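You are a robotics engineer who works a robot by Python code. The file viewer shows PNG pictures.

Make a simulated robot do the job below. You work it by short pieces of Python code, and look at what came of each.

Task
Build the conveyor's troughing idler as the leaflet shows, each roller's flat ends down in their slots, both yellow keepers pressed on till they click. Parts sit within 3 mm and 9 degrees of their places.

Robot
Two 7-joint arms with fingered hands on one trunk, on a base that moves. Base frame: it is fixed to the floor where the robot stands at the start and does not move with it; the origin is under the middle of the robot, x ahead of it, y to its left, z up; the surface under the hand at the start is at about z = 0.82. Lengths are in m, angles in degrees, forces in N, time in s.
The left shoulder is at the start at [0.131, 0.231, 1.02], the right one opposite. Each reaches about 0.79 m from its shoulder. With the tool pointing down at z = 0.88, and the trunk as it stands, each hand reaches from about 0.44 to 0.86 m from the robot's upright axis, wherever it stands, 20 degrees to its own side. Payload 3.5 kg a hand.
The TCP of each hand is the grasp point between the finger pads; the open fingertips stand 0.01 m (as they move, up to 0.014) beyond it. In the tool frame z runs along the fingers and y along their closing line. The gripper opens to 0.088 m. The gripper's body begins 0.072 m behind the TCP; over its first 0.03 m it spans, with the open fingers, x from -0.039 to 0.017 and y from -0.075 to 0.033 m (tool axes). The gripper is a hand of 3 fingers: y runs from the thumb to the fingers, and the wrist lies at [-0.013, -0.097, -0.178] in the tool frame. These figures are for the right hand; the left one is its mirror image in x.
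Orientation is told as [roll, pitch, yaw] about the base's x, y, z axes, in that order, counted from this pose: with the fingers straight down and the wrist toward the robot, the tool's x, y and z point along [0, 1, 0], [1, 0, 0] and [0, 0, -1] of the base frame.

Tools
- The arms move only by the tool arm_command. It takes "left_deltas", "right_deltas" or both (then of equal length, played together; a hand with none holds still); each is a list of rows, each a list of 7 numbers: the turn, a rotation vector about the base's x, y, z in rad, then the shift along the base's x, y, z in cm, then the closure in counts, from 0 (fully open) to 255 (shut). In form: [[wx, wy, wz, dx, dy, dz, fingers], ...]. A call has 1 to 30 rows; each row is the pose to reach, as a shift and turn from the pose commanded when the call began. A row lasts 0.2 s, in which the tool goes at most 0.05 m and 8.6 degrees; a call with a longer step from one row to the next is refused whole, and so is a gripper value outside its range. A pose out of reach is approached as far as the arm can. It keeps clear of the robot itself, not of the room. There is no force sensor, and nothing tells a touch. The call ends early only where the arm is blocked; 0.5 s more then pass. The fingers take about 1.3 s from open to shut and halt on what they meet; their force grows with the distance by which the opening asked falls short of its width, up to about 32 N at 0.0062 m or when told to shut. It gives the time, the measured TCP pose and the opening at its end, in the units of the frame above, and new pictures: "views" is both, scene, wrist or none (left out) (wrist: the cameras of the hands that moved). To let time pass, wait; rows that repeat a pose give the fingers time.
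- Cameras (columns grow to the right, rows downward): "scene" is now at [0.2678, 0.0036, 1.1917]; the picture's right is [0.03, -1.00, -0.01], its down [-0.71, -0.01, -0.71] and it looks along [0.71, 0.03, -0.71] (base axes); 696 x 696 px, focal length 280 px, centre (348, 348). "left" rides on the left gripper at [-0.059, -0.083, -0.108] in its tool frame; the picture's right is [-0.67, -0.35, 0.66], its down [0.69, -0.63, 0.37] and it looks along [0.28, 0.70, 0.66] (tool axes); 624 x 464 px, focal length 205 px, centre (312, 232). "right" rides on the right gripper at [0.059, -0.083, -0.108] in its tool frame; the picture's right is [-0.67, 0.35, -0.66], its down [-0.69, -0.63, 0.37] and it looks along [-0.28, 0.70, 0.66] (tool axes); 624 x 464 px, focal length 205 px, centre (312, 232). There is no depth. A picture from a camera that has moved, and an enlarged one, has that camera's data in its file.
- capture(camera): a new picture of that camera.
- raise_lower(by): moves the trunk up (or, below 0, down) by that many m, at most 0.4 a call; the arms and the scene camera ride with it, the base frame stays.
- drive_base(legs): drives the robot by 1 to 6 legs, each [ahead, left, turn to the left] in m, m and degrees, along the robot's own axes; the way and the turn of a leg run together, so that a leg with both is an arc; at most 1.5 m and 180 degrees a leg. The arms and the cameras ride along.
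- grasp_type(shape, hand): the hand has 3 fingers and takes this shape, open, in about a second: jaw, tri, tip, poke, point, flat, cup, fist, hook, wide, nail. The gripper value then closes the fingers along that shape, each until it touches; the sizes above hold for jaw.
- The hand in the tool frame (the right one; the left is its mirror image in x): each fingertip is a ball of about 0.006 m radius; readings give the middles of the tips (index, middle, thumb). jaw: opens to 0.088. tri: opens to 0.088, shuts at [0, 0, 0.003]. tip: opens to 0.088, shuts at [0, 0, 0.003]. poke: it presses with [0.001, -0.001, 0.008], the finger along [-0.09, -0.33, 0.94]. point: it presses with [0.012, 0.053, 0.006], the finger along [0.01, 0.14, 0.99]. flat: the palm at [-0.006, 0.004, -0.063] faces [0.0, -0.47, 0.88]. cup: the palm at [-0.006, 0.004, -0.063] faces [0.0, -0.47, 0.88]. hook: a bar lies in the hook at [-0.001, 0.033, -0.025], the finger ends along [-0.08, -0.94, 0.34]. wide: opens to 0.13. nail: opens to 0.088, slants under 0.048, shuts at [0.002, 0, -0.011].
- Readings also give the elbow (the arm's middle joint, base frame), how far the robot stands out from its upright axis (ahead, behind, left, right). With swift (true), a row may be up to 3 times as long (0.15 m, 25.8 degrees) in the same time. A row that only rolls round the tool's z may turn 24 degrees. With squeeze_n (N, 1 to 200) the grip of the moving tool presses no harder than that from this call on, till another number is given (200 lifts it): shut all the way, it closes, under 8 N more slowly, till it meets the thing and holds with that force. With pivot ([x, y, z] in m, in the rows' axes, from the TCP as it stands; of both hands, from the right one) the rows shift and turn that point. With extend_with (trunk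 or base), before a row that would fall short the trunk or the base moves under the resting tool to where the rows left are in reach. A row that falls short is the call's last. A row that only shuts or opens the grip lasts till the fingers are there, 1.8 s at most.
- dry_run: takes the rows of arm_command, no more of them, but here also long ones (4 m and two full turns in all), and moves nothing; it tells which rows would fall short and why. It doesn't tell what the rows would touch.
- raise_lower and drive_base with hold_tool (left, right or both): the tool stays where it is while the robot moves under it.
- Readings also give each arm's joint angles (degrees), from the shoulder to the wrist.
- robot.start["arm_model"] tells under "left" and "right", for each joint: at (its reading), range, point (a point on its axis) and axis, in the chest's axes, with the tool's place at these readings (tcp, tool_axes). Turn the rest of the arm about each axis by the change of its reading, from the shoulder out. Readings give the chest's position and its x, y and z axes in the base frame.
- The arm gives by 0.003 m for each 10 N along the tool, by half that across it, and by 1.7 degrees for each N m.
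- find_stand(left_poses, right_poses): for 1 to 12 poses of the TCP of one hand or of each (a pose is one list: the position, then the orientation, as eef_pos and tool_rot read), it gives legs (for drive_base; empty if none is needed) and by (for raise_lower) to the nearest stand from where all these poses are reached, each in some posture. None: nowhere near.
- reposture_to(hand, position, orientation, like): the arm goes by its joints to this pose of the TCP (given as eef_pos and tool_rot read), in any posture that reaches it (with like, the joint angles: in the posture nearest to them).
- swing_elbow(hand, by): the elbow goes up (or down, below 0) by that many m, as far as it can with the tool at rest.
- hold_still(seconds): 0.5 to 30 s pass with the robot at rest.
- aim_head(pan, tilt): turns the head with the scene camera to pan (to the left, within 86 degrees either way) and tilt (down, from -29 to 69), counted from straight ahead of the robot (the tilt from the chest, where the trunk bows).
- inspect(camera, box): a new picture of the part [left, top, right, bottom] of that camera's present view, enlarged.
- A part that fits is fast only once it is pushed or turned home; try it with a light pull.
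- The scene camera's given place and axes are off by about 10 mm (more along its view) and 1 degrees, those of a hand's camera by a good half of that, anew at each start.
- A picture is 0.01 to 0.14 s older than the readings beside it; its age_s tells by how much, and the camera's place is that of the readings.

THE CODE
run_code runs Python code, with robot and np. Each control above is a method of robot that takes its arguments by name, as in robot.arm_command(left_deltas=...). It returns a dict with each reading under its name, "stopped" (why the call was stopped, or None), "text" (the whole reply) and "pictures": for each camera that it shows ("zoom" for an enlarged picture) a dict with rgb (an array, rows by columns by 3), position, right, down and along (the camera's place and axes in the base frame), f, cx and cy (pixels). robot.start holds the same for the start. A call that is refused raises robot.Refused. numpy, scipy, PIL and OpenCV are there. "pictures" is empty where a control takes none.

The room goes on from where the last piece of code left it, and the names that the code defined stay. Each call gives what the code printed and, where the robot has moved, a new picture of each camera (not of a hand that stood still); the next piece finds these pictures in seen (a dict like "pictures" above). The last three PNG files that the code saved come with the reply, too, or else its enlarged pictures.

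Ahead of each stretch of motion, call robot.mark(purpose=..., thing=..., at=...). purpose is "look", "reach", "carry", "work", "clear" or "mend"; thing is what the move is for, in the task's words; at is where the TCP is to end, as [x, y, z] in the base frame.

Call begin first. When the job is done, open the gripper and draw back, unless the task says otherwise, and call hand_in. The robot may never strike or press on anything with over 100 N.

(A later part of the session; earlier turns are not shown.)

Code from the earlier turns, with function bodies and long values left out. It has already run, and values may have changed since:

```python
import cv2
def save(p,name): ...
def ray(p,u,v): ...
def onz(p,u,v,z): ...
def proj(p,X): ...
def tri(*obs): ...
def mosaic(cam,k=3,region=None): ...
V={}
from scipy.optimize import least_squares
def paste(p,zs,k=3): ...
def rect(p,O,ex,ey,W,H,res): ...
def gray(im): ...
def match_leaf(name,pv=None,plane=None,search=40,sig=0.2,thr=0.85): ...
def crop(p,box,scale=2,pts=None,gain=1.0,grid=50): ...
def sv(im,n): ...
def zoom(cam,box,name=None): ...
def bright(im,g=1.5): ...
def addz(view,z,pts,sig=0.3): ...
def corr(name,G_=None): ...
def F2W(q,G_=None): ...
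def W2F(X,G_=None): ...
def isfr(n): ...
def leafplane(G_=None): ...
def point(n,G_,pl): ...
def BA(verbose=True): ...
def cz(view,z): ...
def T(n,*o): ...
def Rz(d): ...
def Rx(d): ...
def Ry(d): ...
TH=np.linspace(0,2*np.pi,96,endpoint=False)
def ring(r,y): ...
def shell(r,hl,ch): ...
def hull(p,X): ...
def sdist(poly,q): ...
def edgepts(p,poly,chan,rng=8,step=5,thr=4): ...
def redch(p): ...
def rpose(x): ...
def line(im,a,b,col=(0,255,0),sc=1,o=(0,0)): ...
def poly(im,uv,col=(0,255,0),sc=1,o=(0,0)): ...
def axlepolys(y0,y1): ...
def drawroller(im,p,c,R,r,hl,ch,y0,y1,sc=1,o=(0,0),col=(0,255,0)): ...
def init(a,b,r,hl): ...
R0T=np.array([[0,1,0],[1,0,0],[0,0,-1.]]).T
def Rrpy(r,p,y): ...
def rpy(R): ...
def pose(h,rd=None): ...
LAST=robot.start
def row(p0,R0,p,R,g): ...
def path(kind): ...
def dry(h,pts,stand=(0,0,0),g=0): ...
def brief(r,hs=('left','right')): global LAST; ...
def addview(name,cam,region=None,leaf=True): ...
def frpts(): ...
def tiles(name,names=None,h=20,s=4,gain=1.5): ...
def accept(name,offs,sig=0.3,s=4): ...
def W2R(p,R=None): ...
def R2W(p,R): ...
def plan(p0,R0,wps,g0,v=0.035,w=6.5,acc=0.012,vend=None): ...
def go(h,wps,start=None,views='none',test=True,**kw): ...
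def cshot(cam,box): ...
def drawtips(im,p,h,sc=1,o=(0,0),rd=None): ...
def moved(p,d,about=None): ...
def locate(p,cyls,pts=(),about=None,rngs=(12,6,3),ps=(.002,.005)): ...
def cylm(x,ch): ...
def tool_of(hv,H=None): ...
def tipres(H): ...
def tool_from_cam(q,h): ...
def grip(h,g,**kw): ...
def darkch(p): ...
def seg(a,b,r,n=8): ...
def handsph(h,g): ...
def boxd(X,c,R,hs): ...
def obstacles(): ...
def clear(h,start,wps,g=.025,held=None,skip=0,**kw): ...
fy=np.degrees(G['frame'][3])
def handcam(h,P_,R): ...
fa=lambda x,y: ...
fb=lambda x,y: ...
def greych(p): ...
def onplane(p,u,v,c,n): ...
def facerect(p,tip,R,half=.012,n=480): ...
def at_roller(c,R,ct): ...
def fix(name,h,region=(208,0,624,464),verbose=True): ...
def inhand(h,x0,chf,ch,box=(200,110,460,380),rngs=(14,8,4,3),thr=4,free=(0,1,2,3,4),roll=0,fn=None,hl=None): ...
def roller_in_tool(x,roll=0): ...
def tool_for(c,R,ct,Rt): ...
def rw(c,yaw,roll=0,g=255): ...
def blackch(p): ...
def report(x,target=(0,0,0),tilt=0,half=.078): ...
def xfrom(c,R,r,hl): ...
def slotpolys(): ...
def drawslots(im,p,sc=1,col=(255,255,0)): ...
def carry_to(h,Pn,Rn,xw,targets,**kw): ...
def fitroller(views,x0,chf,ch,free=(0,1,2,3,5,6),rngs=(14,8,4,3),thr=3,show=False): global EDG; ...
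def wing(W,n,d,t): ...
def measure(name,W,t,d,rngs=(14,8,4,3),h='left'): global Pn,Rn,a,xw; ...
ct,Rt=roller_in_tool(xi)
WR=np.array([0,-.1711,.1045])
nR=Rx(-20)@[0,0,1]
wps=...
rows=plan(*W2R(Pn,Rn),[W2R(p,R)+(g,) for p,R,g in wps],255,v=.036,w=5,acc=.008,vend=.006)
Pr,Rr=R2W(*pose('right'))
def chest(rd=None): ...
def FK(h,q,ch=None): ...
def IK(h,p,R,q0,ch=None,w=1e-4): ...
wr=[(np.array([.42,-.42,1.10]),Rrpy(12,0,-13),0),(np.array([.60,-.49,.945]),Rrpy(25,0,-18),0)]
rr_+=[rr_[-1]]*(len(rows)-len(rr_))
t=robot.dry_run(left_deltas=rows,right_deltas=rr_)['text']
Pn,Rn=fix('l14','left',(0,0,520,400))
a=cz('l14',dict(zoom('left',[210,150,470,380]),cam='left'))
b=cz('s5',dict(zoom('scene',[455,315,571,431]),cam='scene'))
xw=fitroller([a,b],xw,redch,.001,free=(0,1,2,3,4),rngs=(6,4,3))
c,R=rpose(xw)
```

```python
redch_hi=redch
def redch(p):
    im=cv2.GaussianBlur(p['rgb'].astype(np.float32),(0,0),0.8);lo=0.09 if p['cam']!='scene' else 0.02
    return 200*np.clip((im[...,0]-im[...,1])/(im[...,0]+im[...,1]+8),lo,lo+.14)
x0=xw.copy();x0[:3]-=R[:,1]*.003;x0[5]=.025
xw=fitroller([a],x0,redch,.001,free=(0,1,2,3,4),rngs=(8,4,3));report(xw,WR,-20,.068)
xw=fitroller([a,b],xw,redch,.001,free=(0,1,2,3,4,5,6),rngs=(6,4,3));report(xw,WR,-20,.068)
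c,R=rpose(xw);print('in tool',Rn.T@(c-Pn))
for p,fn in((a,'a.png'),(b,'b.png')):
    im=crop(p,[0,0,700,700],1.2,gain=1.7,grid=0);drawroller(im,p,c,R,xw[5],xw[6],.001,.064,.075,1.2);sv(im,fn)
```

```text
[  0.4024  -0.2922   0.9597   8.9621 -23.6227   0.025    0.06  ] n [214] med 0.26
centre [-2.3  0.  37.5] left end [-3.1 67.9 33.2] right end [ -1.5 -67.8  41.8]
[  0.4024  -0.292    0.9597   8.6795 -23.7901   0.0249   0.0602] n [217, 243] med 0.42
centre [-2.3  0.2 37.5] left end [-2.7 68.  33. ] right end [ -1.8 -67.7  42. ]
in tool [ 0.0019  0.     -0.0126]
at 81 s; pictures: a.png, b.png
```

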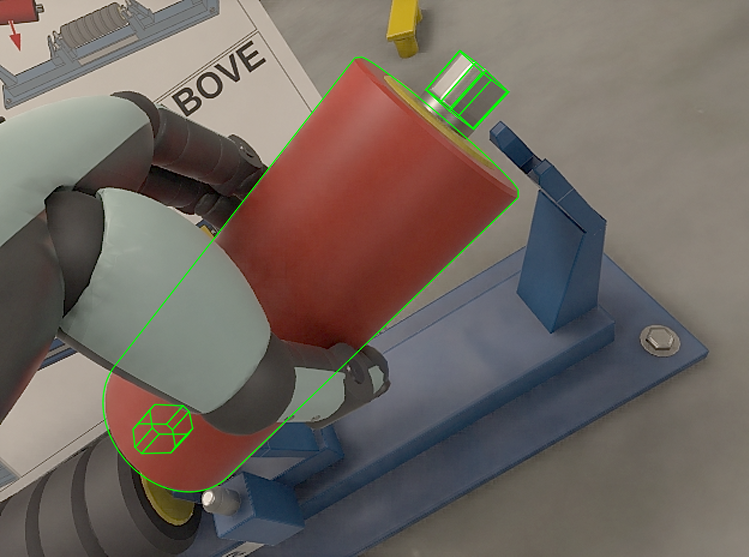

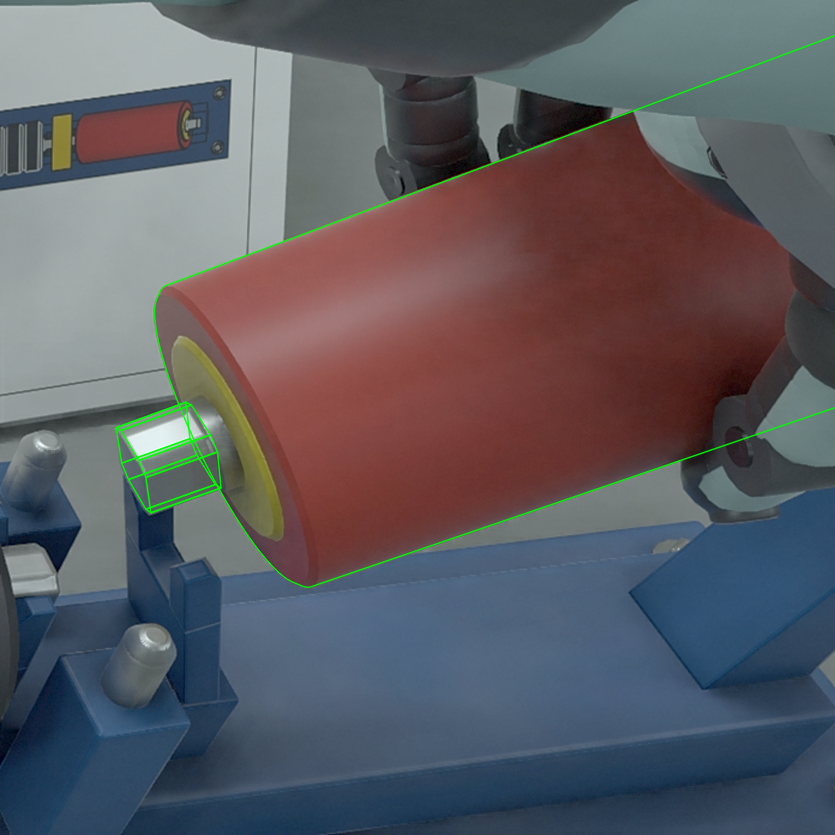

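```python
b6=cz('s5',dict(zoom('scene',[462,360,502,400]),cam='scene'));sv(np.ascontiguousarray(bright(facerect(b6,c+R@[0,.075,0],R),1.2)),'c.png')
r=carry_to('left',Pn,Rn,xw,[wing(WR,nR,.019,-19.5)],v=.008,w=2,acc=.004)
def measure(name,W,t,d,box,rngs=(12,8,4,3),h='left'):
    global Pn,Rn,xw,a,b
    Pn,Rn=fix(name,h,(0,0,520,400));fix('s'+name,'scene',(200,280,630,500))
    a=cz(name,dict(zoom(h,[210,150,470,380]),cam=h));b=cz('s'+name,dict(zoom('scene',box),cam='scene'))
    xw=fitroller([a,b],np.r_[F2W(W+Rx(t)@[0,0,d]),fy,t,.025,.0601],redch,.001,free=(0,1,2,3,4),rngs=rngs);report(xw,W,t,.068)
    c,R=rpose(xw);print('in tool',Rn.T@(c-Pn),'tilt in tool',round(xw[4]-rpy(Rn)[0],1))
    for p,fn in((a,'a.png'),(b,'b.png')):
        im=crop(p,[0,0,700,700],1.2,gain=1.7,grid=0);drawroller(im,p,c,R,.025,.06,.001,.064,.075,1.2);sv(im,fn)
if r: measure('l15',WR,-20,.019,[455,325,571,441],rngs=(20,12,8,4,3))
```

```text
rows 4
t 82.0 stopped None base [-0.071, -0.0766, -0.5] chest [0.0003, -0.0806, 1.0062]
left [0.4076, -0.3021, 0.9317] [-14.2, 0.0, 8.2] gap 0.0372 q [133.0, 10.1, -78.2, 81.4, 103.7, -103.4, 147.6] elbow [0.3158, 0.0269, 1.1202]
l15 24 22
fix l15 22 rms 0.39 dv [ 1.1 -0.6  0.1] [ 0.4061 -0.3028  0.9325] [-14.12   0.08   8.12]
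sl15 18 15
scene dv [ 0.2169 -0.1566  0.3527] [ 0.0287  0.0228 -0.0184]
[  0.4057  -0.2981   0.9443   8.1853 -19.8716   0.025    0.0601] n [215, 239] med 0.46
centre [ 0.1 -0.7 20.8] left end [ 0.2 67.3 21. ] right end [  0.1 -68.7  20.7]
in tool [ 0.0017  0.0002 -0.0125] tilt in tool -5.8
at 82 s; pictures: scene, left, c.png, a.png, b.png
```

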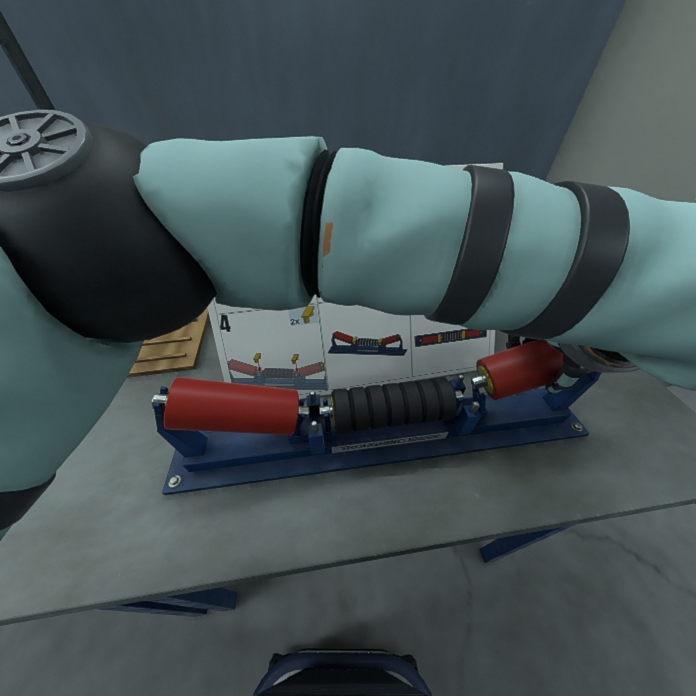

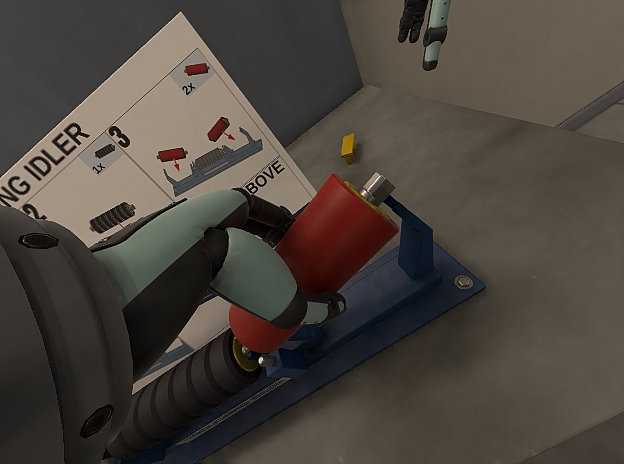

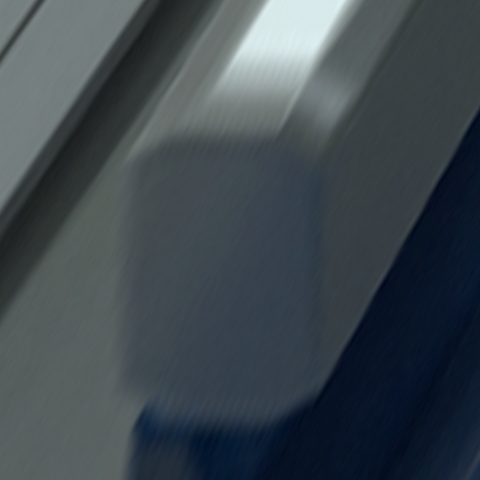

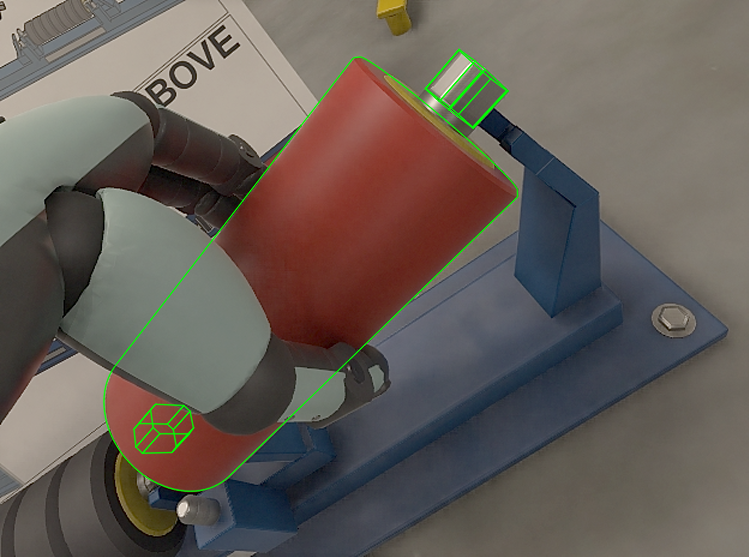

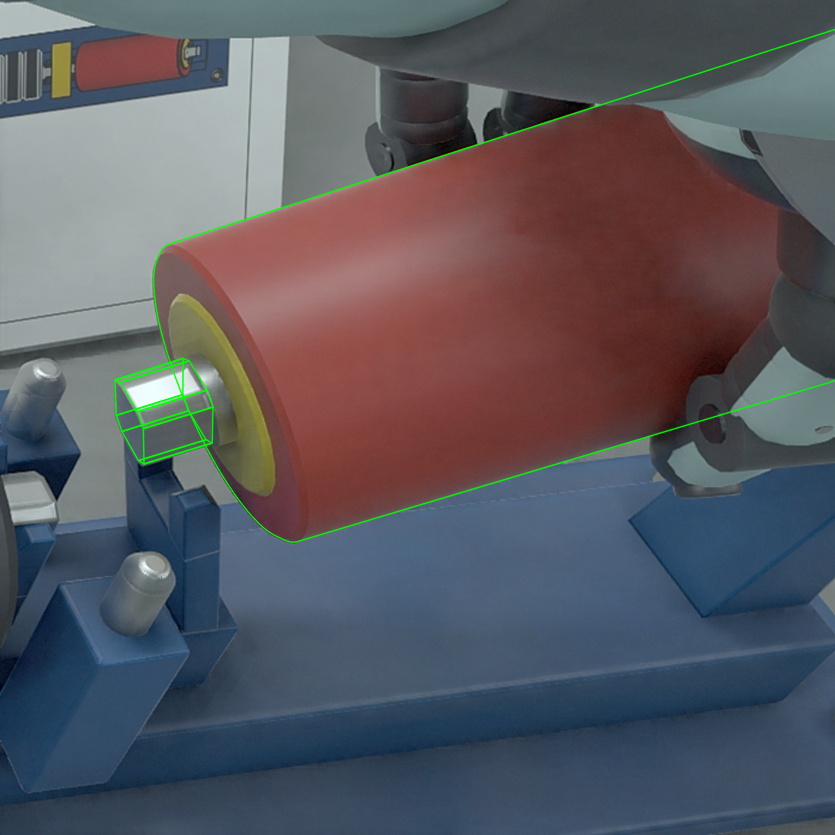

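```python
r=carry_to('left',Pn,Rn,xw,[wing(WR,nR,.015,-19.9),wing(WR,nR,.007,-19.9),wing(WR,nR,-.0015,-19.9)],v=.006,w=1.5,acc=.004,vend=.002)
if r: measure('l16',WR,-20,0,[455,335,571,451],rngs=(20,12,8,4,3))
```

```text
rows 5
t 83.3 stopped None base [-0.071, -0.0766, -0.5] chest [-0.0008, -0.0817, 1.0113]
left [0.4074, -0.3085, 0.9123] [-14.2, 0.0, 8.1] gap 0.0369 q [127.6, 7.4, -76.3, 80.3, 98.8, -105.6, 148.4] elbow [0.3213, 0.0225, 1.0954]
l16 24 21
fix l16 21 rms 0.35 dv [ 1.6  0.8 -0.4] [ 0.4073 -0.3088  0.9122] [-14.19   0.09   8.2 ]
sl16 28 25
scene dv [ 0.3894 -0.1628  0.4498] [0.0227 0.0208 0.0065]
[  0.4066  -0.3038   0.9244   8.1743 -20.2269   0.025    0.0601] n [215, 175] med 0.47
centre [0.2 0.7 0.1] left end [ 0.2 68.7 -0.1] right end [  0.1 -67.3   0.4]
in tool [ 0.0019 -0.     -0.013 ] tilt in tool -6.0
at 83 s; pictures: scene, left, a.png, b.png
```

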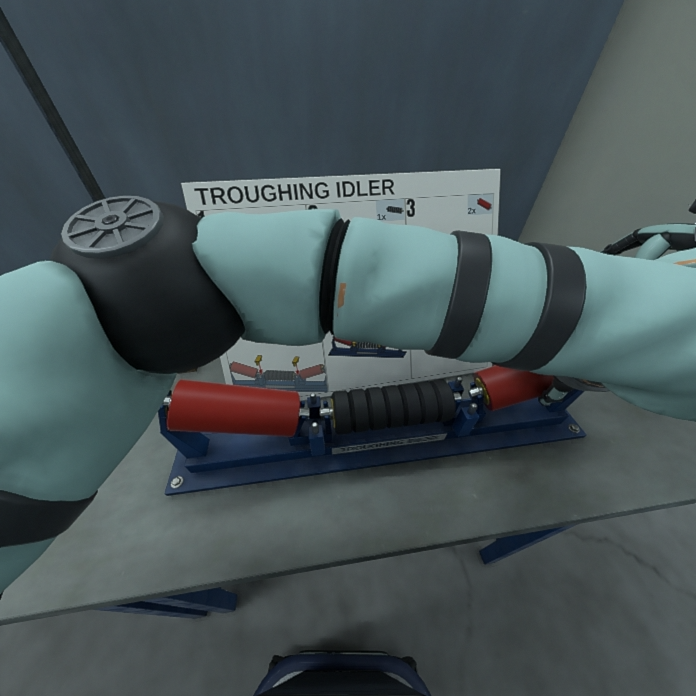

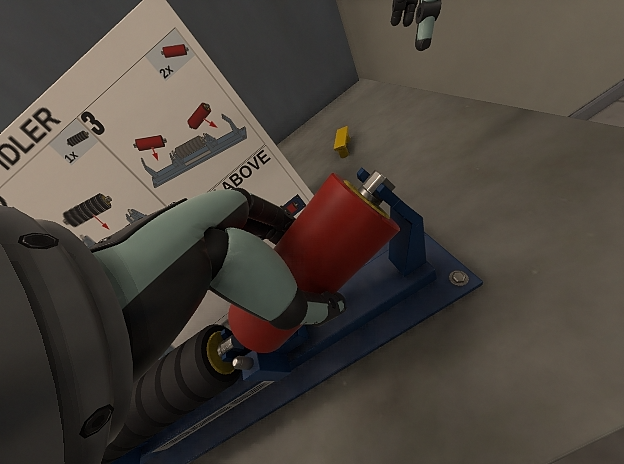

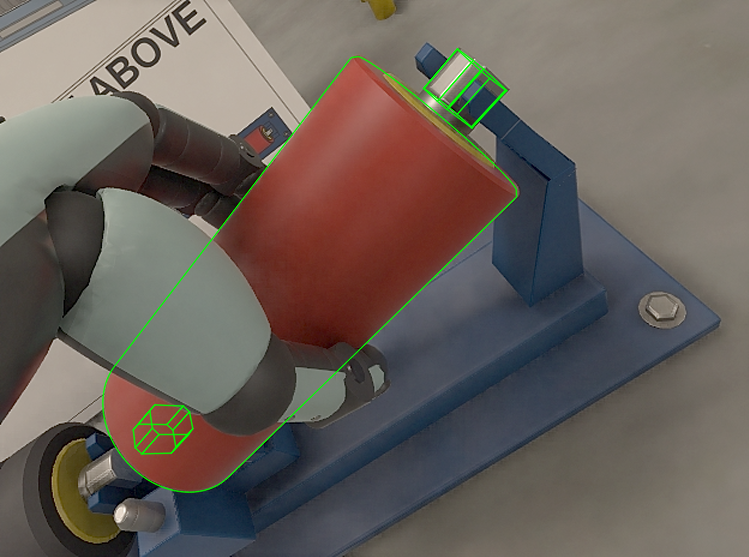

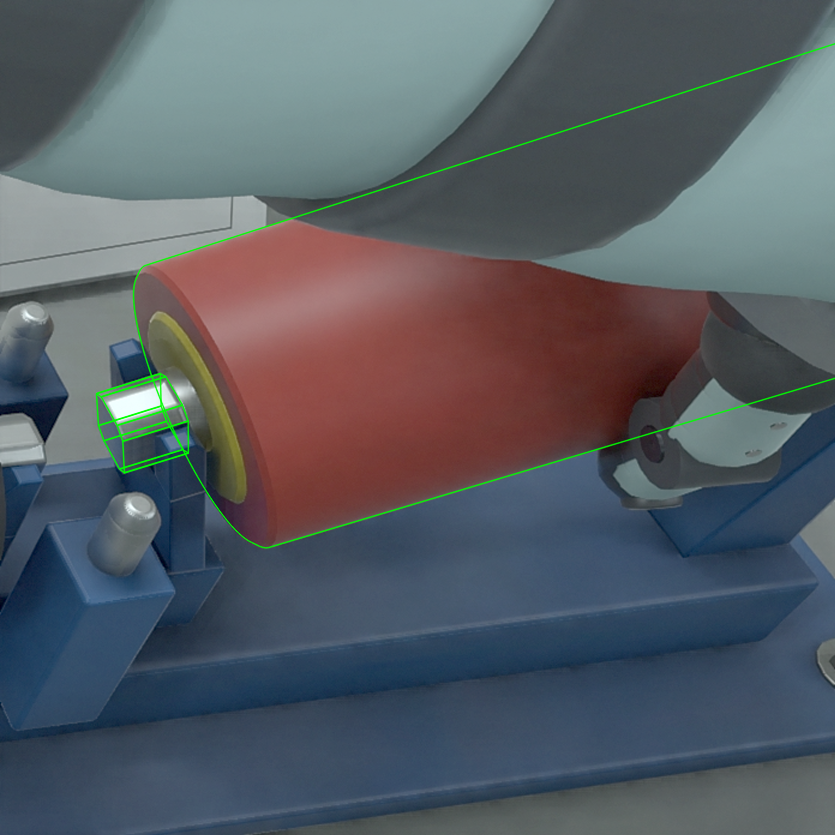

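```python
K1r=cshot('right',[175,212,255,272]);K2r=cshot('right',[83,145,163,205]);K1l=cz('l16',dict(zoom('left',[312,119,372,164]),cam='left'))
wide=cshot('right',[0,100,312,440])
sv(crop(K1r,[0,0,700,700],1.3,gain=1.3),'a.png');sv(crop(K2r,[0,0,700,700],1.3,gain=1.3),'b.png');sv(crop(K1l,[100,0,500,464],1.5,gain=1.5),'c.png')
rfull=corr(dict(robot.capture(camera='right')['pictures']['right'],cam='right',grp=1));sv(crop(rfull,[0,100,312,464],2,gain=1.3),'d.png')
```

```text
at 83 s; pictures: b.png, c.png, d.png
```

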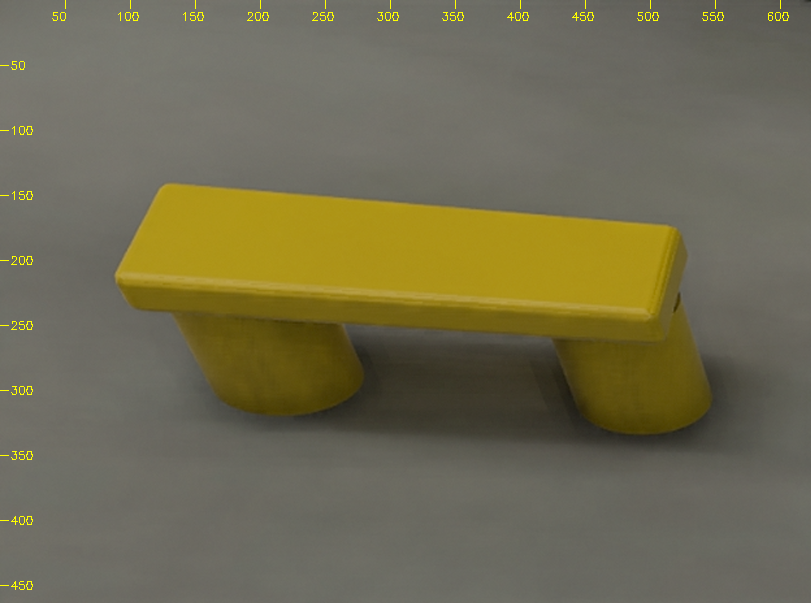

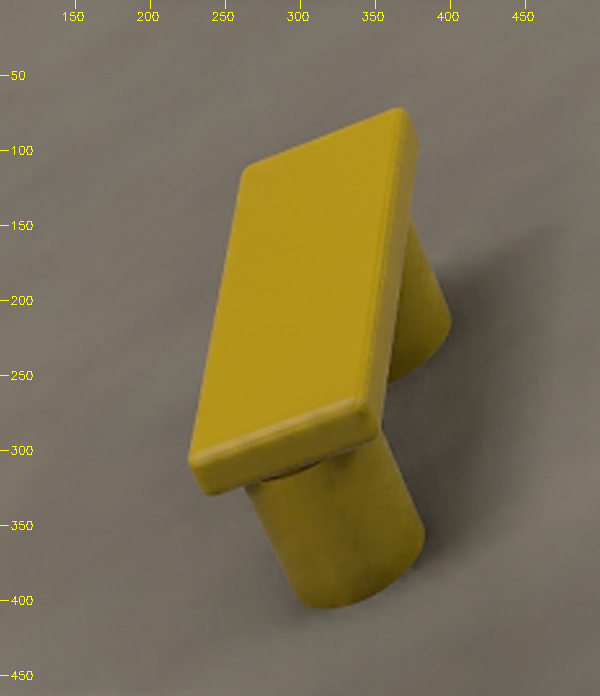

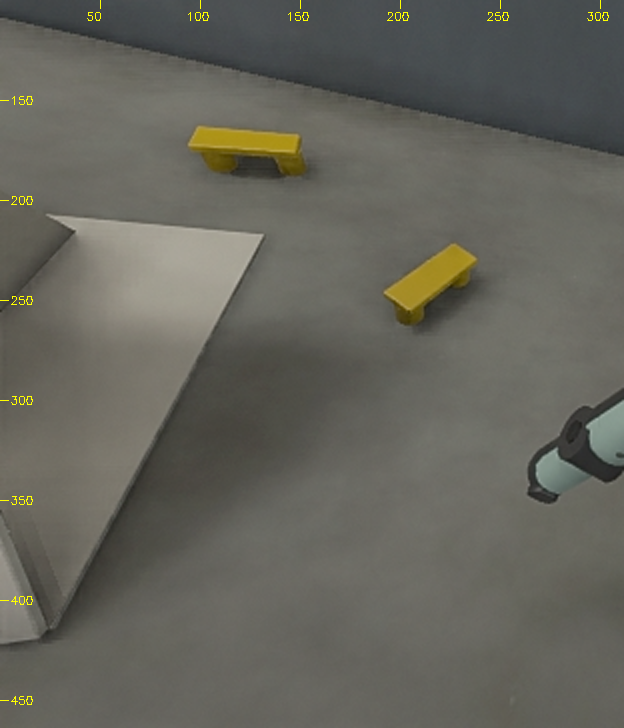

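View /workdir/runs/start0/a.png

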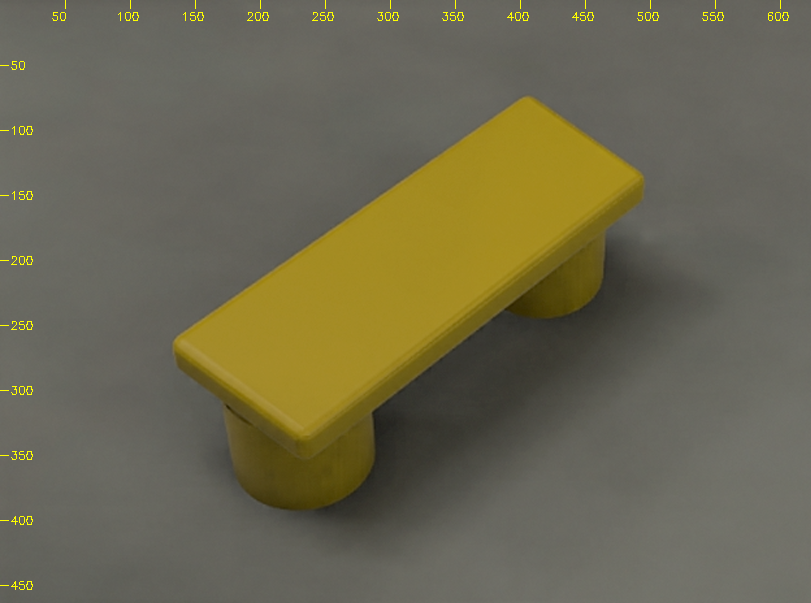

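```python
def ymask(p,thr=.22):
    im=cv2.GaussianBlur(p['rgb'].astype(np.float32),(0,0),0.8);return ((im[...,1]-im[...,2])/(im[...,1]+im[...,2]+6)>thr+.1)&(im[...,0]<1.7*im[...,1])
def ycont(p,near=None,thr=.22):
    m=ymask(p,thr).astype(np.uint8);m=cv2.morphologyEx(m,cv2.MORPH_OPEN,np.ones((3,3),np.uint8));cn,_=cv2.findContours(m,cv2.RETR_EXTERNAL,cv2.CHAIN_APPROX_NONE)
    cn=[c for c in cn if cv2.contourArea(c)>150]
    if near is None: cn=[max(cn,key=cv2.contourArea)]
    P_=np.vstack([c[::3,0] for c in cn]).astype(float)+.5;H,W=m.shape
    return P_[(P_[:,0]>2)&(P_[:,1]>2)&(P_[:,0]<W-2)&(P_[:,1]<H-2)]
KD=np.array([.028,.010,.004,.0075,.014])  # half length, half width, plate, socket radius, socket height
def kparts(kd=None):
    l,w,t,rs,hs=KD if kd is None else kd;e=.0005
    box=np.array([(sx*(l-a),sy*(w-b),hs+t/2+sz*(t/2-c)) for sx in(1,-1) for sy in(1,-1) for sz in(1,-1) for a,b,c in((0,e,e),(e,0,e),(e,e,0))])
    th=TH[::3];cyl=lambda x:np.array([(x+rs*np.cos(a),rs*np.sin(a),z) for a in th for z in(0,hs)])
    return [box,cyl(.02),cyl(-.02)]
def kpose(x): return np.array(x[:3]),Rz(x[3])@Ry(x[4])@Rx(x[5])
def fitkeeper(views,x0,free=(0,1,2,3),dims=False,E=None,gate=None,fs=1.0,prior=None):
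    global KD
    x=np.r_[x0[:6],KD];fr=list(free)+([6,7,8,9,10] if dims else []);E=E or [ycont(p) for p in views]
    def dist(xx,E):
        c,R=kpose(xx);P_=[c+q@R.T for q in kparts(xx[6:])]
        return [np.min([sdist(hull(p,q),e) for q in P_],0)+.5 if len(e) else np.zeros(0) for p,e in zip(views,E)]
    sc_=np.array([.001]*3+[1]*3+[.001]*5)
    for k in(8,3,fs):
        def f(y):
            xx=x.copy();xx[fr]=y;e=np.concatenate(dist(xx,E))
            return e if prior is None else np.r_[e,((xx[:6]-x0[:6])/prior)[list(free)]]
        s=least_squares(f,x[fr],loss='cauchy',f_scale=k,x_scale=sc_[fr]);x[fr]=s.x
    if dims: KD=x[6:].copy()
    print('keeper',np.round(x[:6],4),'dims',np.round(x[6:]*1e3,1),'med',[np.median(np.abs(d)).round(2) for d in dist(x,E)],[len(e) for e in E]);return x[:6]
def drawk(im,p,x,sc=1,o=(0,0),col=(0,255,0)):
    c,R=kpose(x)
    for q in kparts(): poly(im,hull(p,c+q@R.T),col,sc,o)
    l,w,t,rs,hs=KD;poly(im,proj(p,c+np.array([(l,w,hs+t),(l,-w,hs+t),(-l,-w,hs+t),(-l,w,hs+t)])@R.T),col,sc,o)
k1=fitkeeper([K1r,K1l],np.array([.678,-.398,.8205,-26,0,0]),dims=True)
X=onz(K2r,305,195,.84);print(X)
k2=fitkeeper([K2r],np.array([X[0],X[1],k1[2],-65,0,0]),free=(0,1,3))
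o=[]
for p,x in((K1r,k1),(K1l,k1),(K2r,k2)):
    im=crop(p,[0,0,700,700],1,gain=1.3,grid=0);drawk(im,p,x);o.append(im)
sv(np.hstack(o),'a.png')
for n,uv in dict(footBR=(131.5,217.5),footFR=(27,414),strut=(37.5,215.5),wall1=(0,109),wall2=(312,177),corner=(316,178),edgeR=(360,460)).items(): print(n,onz(rfull,*uv,.8215))
l4=corr('l5');
```

```text
keeper [  0.6758  -0.3955   0.8211 -26.2219   0.       0.    ] dims [27.9 10.7 -2.   7.7 22.8] med [np.float64(0.33), np.float64(9.74)] [299, 272]
[ 0.7525 -0.2424  0.84  ]
keeper [  0.7489  -0.2481   0.8211 -70.1118   0.       0.    ] dims [27.9 10.7 -2.   7.7 22.8] med [np.float64(0.62)] [401]
footBR [ 0.6922 -0.2833  0.8215]
footFR [ 0.5052 -0.3238  0.8215]
strut [ 0.6658 -0.2037  0.8215]
wall1 [ 0.8296 -0.0285  0.8215]
wall2 [ 0.9048 -0.514   0.8215]
corner [ 0.9057 -0.5232  0.8215]
edgeR [ 0.489  -0.586   0.8215]
at 83 s; pictures: a.png
```

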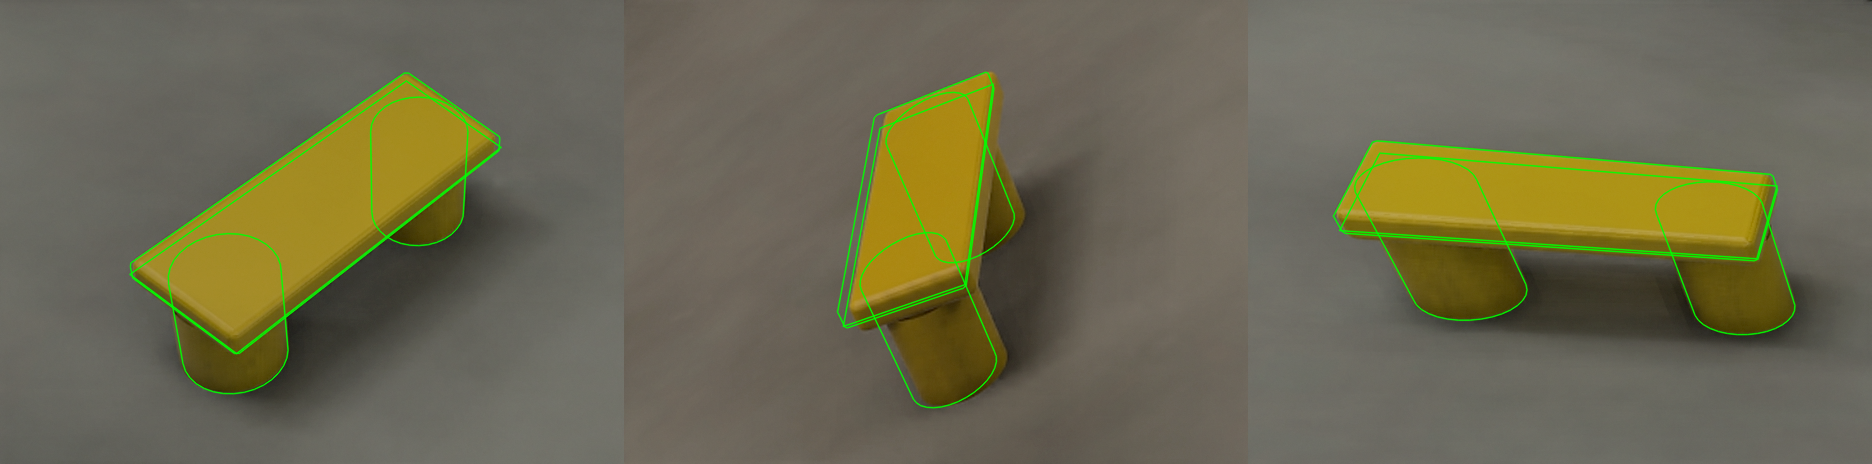

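```python
vs=[K1r,K1l,K2r];E=[ycont(p) for p in vs]
def f(y):
    out=[]
    for i,(p,e) in enumerate(zip(vs,E)):
        c=np.r_[y[5+4*i:7+4*i],y[7+4*i]];R=Rz(y[8+4*i]);out.append(np.min([sdist(hull(p,c+q@R.T),e) for q in kparts(y[:5])],0)+.5);out.append([(c[2]-.8203)/.0002])
    return np.concatenate(out)
y=np.r_[.028,.01,.004,.0075,.017,k1[:4],k1[:4],k2[:4]]
for k in(8,3,1): y=least_squares(f,y,loss='cauchy',f_scale=k,x_scale=[.001]*5+[.001,.001,.001,1]*3).x
KD=y[:5].copy();print(KD*1e3,y[5:].reshape(3,4),np.median(np.abs(f(y))))
ks=[np.r_[a,0,0] for a in y[5:].reshape(3,4)];k1=ks[0];k2=ks[2]
o=[]
for p,x in zip(vs,ks):
    im=crop(p,[0,0,700,700],1,gain=1.3,grid=0);drawk(im,p,x);o.append(im)
sv(cv2.resize(np.hstack(o),None,fx=.75,fy=.75,interpolation=cv2.INTER_AREA),'a.png')
```

```text
[27.7553 10.3078  5.4738  7.904  18.6622] [[  0.6767  -0.3951   0.8201 -26.2098]
 [  0.6768  -0.3972   0.8198 -26.2825]
 [  0.7497  -0.2473   0.8202 -70.1214]] 0.30150754389666545
at 83 s; pictures: a.png
```

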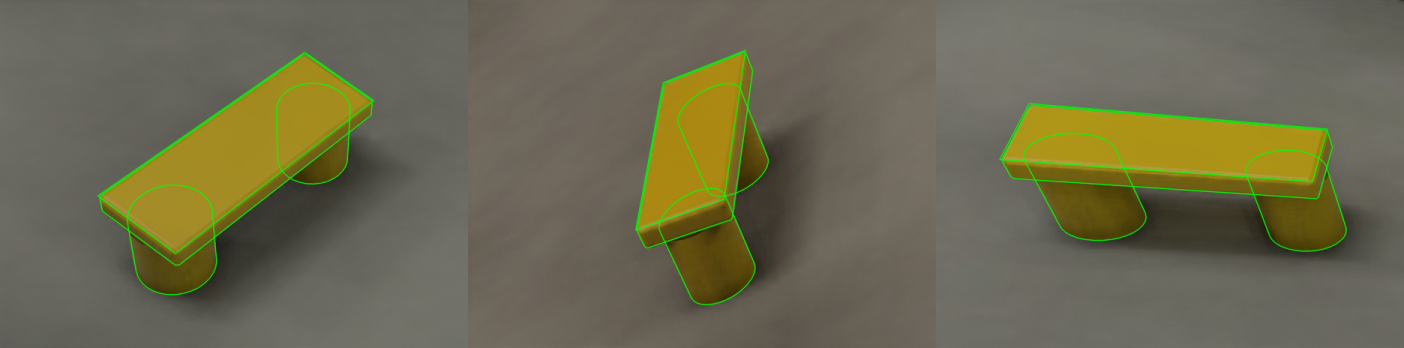

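```python
s2=corr('s2')
for n,uv in dict(legR1=(484,562),legR2=(479,549),legR3=(492,560),legL1=(236,606),legL2=(232,590),legL3=(205,615)).items(): print(n,onz(s2,uv[0]*3,uv[1]*3,0.0))
print('edge',onz(s2,0,620*3,.82),onz(s2,696*3,496*3,.82))
for z in(.2,.3,.4): print('base',z,onz(s2,270*3,655*3,z),onz(s2,415*3,655*3,z))
sv(bright(zoom('scene',[90,500,600,696])['rgb'],1.6),'a.png')
sv(crop(V['r1'],[0,700,1000,1392],.9,gain=1.8,grid=100),'b.png')
sv(crop(V['s1'],[500,1000,1700,2088],.6,gain=1.8,grid=100),'c.png')
```

```text
legR1 [ 0.3567 -0.5529  0.    ]
legR2 [ 0.3931 -0.5479  0.    ]
legR3 [ 0.3623 -0.5822  0.    ]
legL1 [0.2445 0.255  0.    ]
legL2 [0.282  0.2785 0.    ]
legL3 [0.2241 0.3432 0.    ]
edge [0.1975 0.2356 0.82  ] [ 0.3067 -0.5018  0.82  ]
base 0.2 [0.1508 0.0945 0.2   ] [ 0.1514 -0.2477  0.2   ]
base 0.3 [0.155  0.0769 0.3   ] [ 0.1555 -0.2304  0.3   ]
base 0.4 [0.1591 0.0593 0.4   ] [ 0.1596 -0.213   0.4   ]
at 83 s; pictures: a.png, b.png, c.png
```

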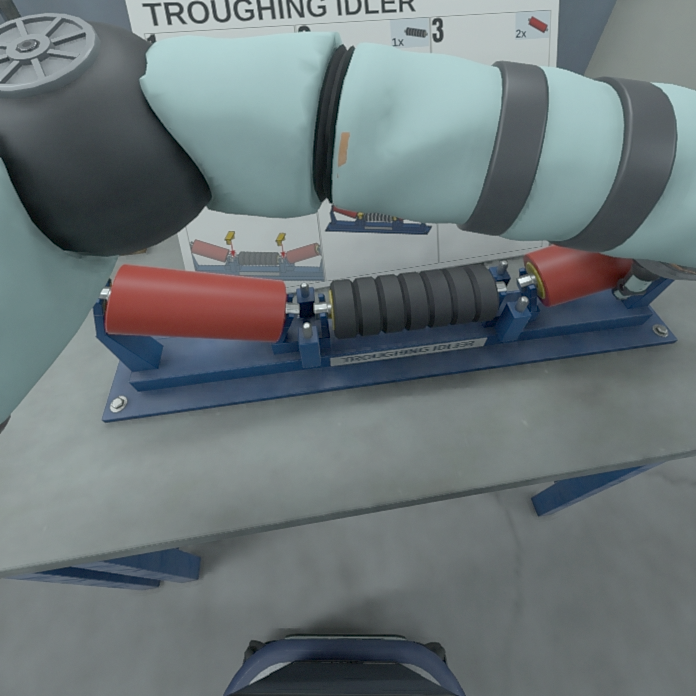

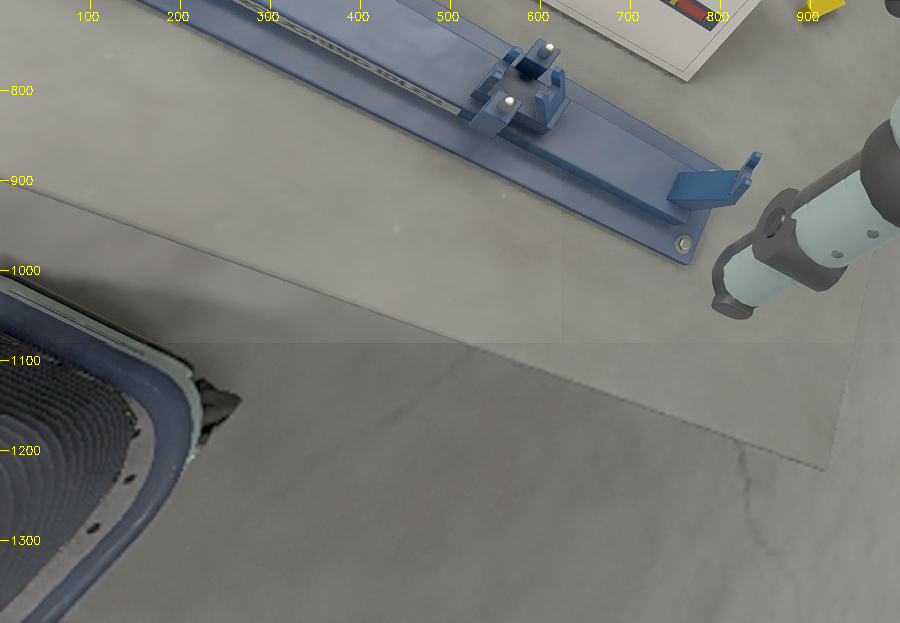

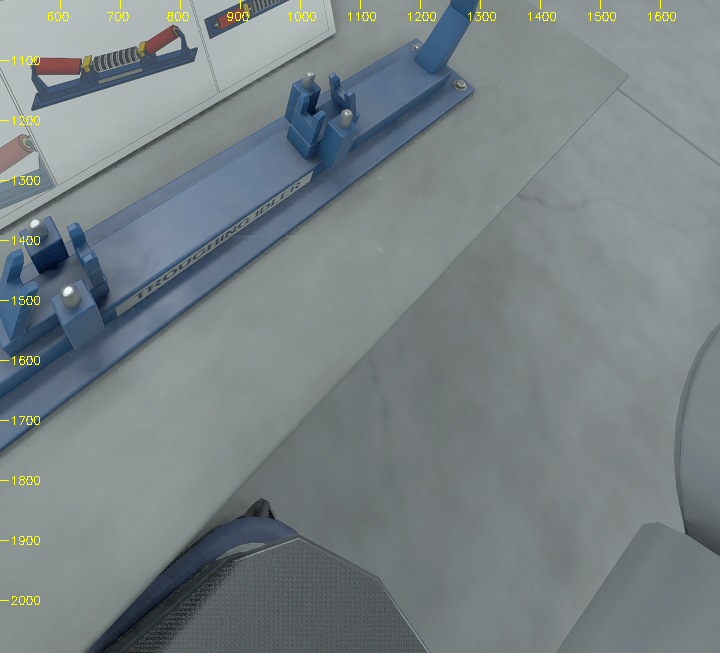

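```python
def chest_at(st):
    C=np.array([.0735,-.001,1.009]);Rc_=np.array([[0.9449,0,-0.3274],[0,1,0],[0.3274,0,0.9449]]).T
    return np.array([st[0],st[1],0])+Rz(st[2])@C,Rz(st[2])@Rc_
def armclear(h,q,ch,g=.033,verbose=False):
    p,R,pts=FK(h,q,ch);S=[(p+R@c,r) for c,r in handsph(h,g)];nh=len(S)
    S+=seg(pts[1],pts[3],.06,8)+seg(pts[3],pts[5],.048,12)
    ob=obstacles();X=np.array([c for c,r in S]);rr=np.array([r for c,r in S]);d=boxd(X,*ob['leaf'])-rr;w=boxd(X,*ob['wall'])-rr
    return round(d[:nh].min(),3),round(d[nh:].min(),3),round(w.min(),3)
def kgrasp(k,flip,lean,ctk=(-.002,0,.003),pitch=0):
    R=Rz(k[3]+180*flip)@Ry(pitch)@Rx(lean)@R0T;c=k[:3]+[0,0,.0215];return c-R@np.array(ctk),R
for lean in(0,10,20):
    p,R=kgrasp(k1,0,lean);q,e=IK('right',p,R,LAST['right_joint angles']);print('k1',lean,np.round(q),round(e,3),armclear('right',q,chest()))
qm=[95,70,-50,60,90,-80,-30]
for lean in(0,-12,-25):
  for st in[(0,-.3,15),(0,-.3,30),(0.03,-.35,25),(0,-.42,30),(0.02,-.42,40),(-.02,-.45,35),(-.04,-.4,40)]:
    ch=chest_at(st);p,R=kgrasp(k2,1,lean);q,e=IK('right',p,R,qm,ch)
    kp=np.r_[F2W([0,-.092,.073]),fy,0,0];p2,R2=kgrasp(kp,0,lean);q2,e2=IK('right',p2,R2,[100,70,-56,130,104,-104,111],ch)
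    print(lean,st,np.round(q),round(e,3),armclear('right',q,ch),'| place',np.round(q2),round(e2,3),np.round(Rz(-st[2])@(p2-[st[0],st[1],0]),2))
for lean in(0,-15):
    p,R=kgrasp(k2,1,lean);p2,R2=kgrasp(kp,0,lean)
    print(robot.find_stand(right_poses=[list(p)+list(rpy(R)),list(p2)+list(rpy(R2))])['text'])
```

```text
k1 0 [ 108.   59.  -92.   64. -128.   72. -136.] 0.0 (np.float64(0.007), np.float64(0.009), np.float64(0.164))
k1 10 [ 103.   64.  -85.   68. -125.   64. -131.] 0.0 (np.float64(-0.004), np.float64(0.038), np.float64(0.168))
k1 20 [  98.   68.  -79.   71. -121.   56. -127.] 0.0 (np.float64(0.001), np.float64(0.063), np.float64(0.168))
0 (0, -0.3, 15) [ 107.   28.  -67.   11.  153. -104.  -57.] 0.161 (np.float64(0.081), np.float64(0.024), np.float64(0.072)) | place [ 133.   47.  -82.  136.  120. -115.  162.] 0.0 [ 0.4  -0.03  0.92]
0 (0, -0.3, 30) [  87.   55.  -38.   41.  140. -113.  -39.] 0.0 (np.float64(0.1), np.float64(0.052), np.float64(0.039)) | place [ 170.   55. -122.  144.  119.  -80.  151.] 0.104 [ 0.38 -0.13  0.92]
0 (0.03, -0.35, 25) [  92.   44.  -41.   41.  134. -108.  -36.] 0.0 (np.float64(0.1), np.float64(0.068), np.float64(0.039)) | place [ 143.   45.  -89.  137.  126. -110.  172.] 0.0 [ 0.38 -0.04  0.92]
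0 (0, -0.42, 30) [ 104.   36.  -60.   11.  146. -103.  -51.] 0.058 (np.float64(0.094), np.float64(0.042), np.float64(0.051)) | place [ 136.   44.  -88.  125.  124. -116.  169.] 0.0 [ 0.44 -0.03  0.92]
0 (0.02, -0.42, 40) [  82.   62.  -41.   53.  138. -101.  -32.] 0.0 (np.float64(0.1), np.float64(0.084), np.float64(0.039)) | place [ 151.   52. -103.  136.  126. -103.  172.] 0.0 [ 0.41 -0.09  0.92]
0 (-0.02, -0.45, 35) [ 103.   40.  -63.   11.  148. -100.  -52.] 0.112 (np.float64(0.088), np.float64(0.044), np.float64(0.062)) | place [ 133.   48.  -89.  123.  124. -119.  168.] 0.0 [ 0.47 -0.05  0.92]
0 (-0.04, -0.4, 40) [  98.   51.  -56.   11.  148. -109.  -53.] 0.056 (np.float64(0.094), np.float64(0.026), np.float64(0.05)) | place [ 131.   66.  -88.  137.  125. -122.  171.] 0.0 [ 0.45 -0.14  0.92]
-12 (0, -0.3, 15) [  99.   30.  -34.   24.  121. -102.  -57.] 0.0 (np.float64(0.081), np.float64(0.038), np.float64(0.075)) | place [ 140.   40.  -88.  129.  129. -117.  158.] 0.0 [ 0.4  -0.03  0.92]
-12 (0, -0.3, 30) [ 78.  64. -38.  62. 133. -93. -46.] 0.0 (np.float64(0.081), np.float64(0.066), np.float64(0.075)) | place [ 144.   56.  -95.  143.  135. -119.  169.] 0.0 [ 0.38 -0.13  0.92]
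-12 (0.03, -0.35, 25) [ 85.  53. -43.  62. 127. -90. -40.] 0.0 (np.float64(0.081), np.float64(0.074), np.float64(0.075)) | place [ 146.   39.  -93.  129.  135. -115.  166.] 0.0 [ 0.38 -0.04  0.92]
-12 (0, -0.42, 30) [ 90.  46. -39.  44. 122. -93. -44.] 0.0 (np.float64(0.081), np.float64(0.068), np.float64(0.075)) | place [ 142.   37.  -94.  117.  134. -119.  162.] 0.0 [ 0.44 -0.03  0.92]
-12 (0.02, -0.42, 40) [ 75.  69. -40.  70. 129. -83. -38.] 0.0 (np.float64(0.081), np.float64(0.079), np.float64(0.075)) | place [ 146.   46.  -99.  128.  139. -118.  171.] 0.0 [ 0.41 -0.09  0.92]
-12 (-0.02, -0.45, 35) [ 91.  46. -36.  35. 121. -94. -48.] 0.0 (np.float64(0.081), np.float64(0.063), np.float64(0.075)) | place [ 139.   41.  -96.  115.  133. -121.  161.] 0.0 [ 0.47 -0.05  0.92]
-12 (-0.04, -0.4, 40) [ 81.  61. -34.  45. 128. -96. -48.] 0.0 (np.float64(0.081), np.float64(0.06), np.float64(0.075)) | place [ 138.   58.  -97.  130.  134. -124.  165.] 0.0 [ 0.45 -0.14  0.92]
-25 (0, -0.3, 15) [ 88.  42. -39.  55. 117. -83. -57.] 0.0 (np.float64(0.061), np.float64(0.056), np.float64(0.104)) | place [ 147.   32.  -95.  122.  137. -120.  152.] 0.0 [ 0.4  -0.03  0.92]
-25 (0, -0.3, 30) [ 69.  70. -34.  77. 124. -76. -53.] 0.0 (np.float64(0.061), np.float64(0.061), np.float64(0.104)) | place [ 150.   47. -102.  136.  143. -120.  162.] 0.0 [ 0.38 -0.13  0.92]
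-25 (0.03, -0.35, 25) [ 78.  59. -41.  77. 115. -74. -45.] 0.0 (np.float64(0.061), np.float64(0.063), np.float64(0.104)) | place [ 151.   31.  -99.  121.  145. -119.  159.] 0.0 [ 0.38 -0.04  0.92]
-25 (0, -0.42, 30) [ 82.  53. -41.  65. 113. -75. -47.] 0.0 (np.float64(0.061), np.float64(0.063), np.float64(0.104)) | place [ 146.   29. -101.  108.  144. -123.  155.] 0.0 [ 0.44 -0.03  0.92]
-25 (0.02, -0.42, 40) [ 68.  75. -39.  84. 117. -66. -42.] 0.0 (np.float64(0.061), np.float64(0.063), np.float64(0.104)) | place [ 150.   38. -106.  120.  148. -121.  163.] 0.0 [ 0.41 -0.09  0.92]
-25 (-0.02, -0.45, 35) [ 82.  55. -39.  60. 113. -75. -49.] 0.0 (np.float64(0.061), np.float64(0.063), np.float64(0.104)) | place [ 143.   33. -103.  106.  143. -125.  154.] 0.0 [ 0.47 -0.05  0.92]
-25 (-0.04, -0.4, 40) [ 71.  69. -33.  65. 121. -76. -53.] 0.0 (np.float64(0.061), np.float64(0.061), np.float64(0.104)) | place [ 144.   49. -106.  122.  142. -125.  159.] 0.0 [ 0.45 -0.14  0.92]
legs: [[0.15, -0.225, 0.0], [0.0, 0.0, 15.0]]
by: 0.0
legs: [[0.15, -0.225, 0.0], [0.0, 0.0, 30.0]]
by: 0.0
at 83 s; pictures: scene
```

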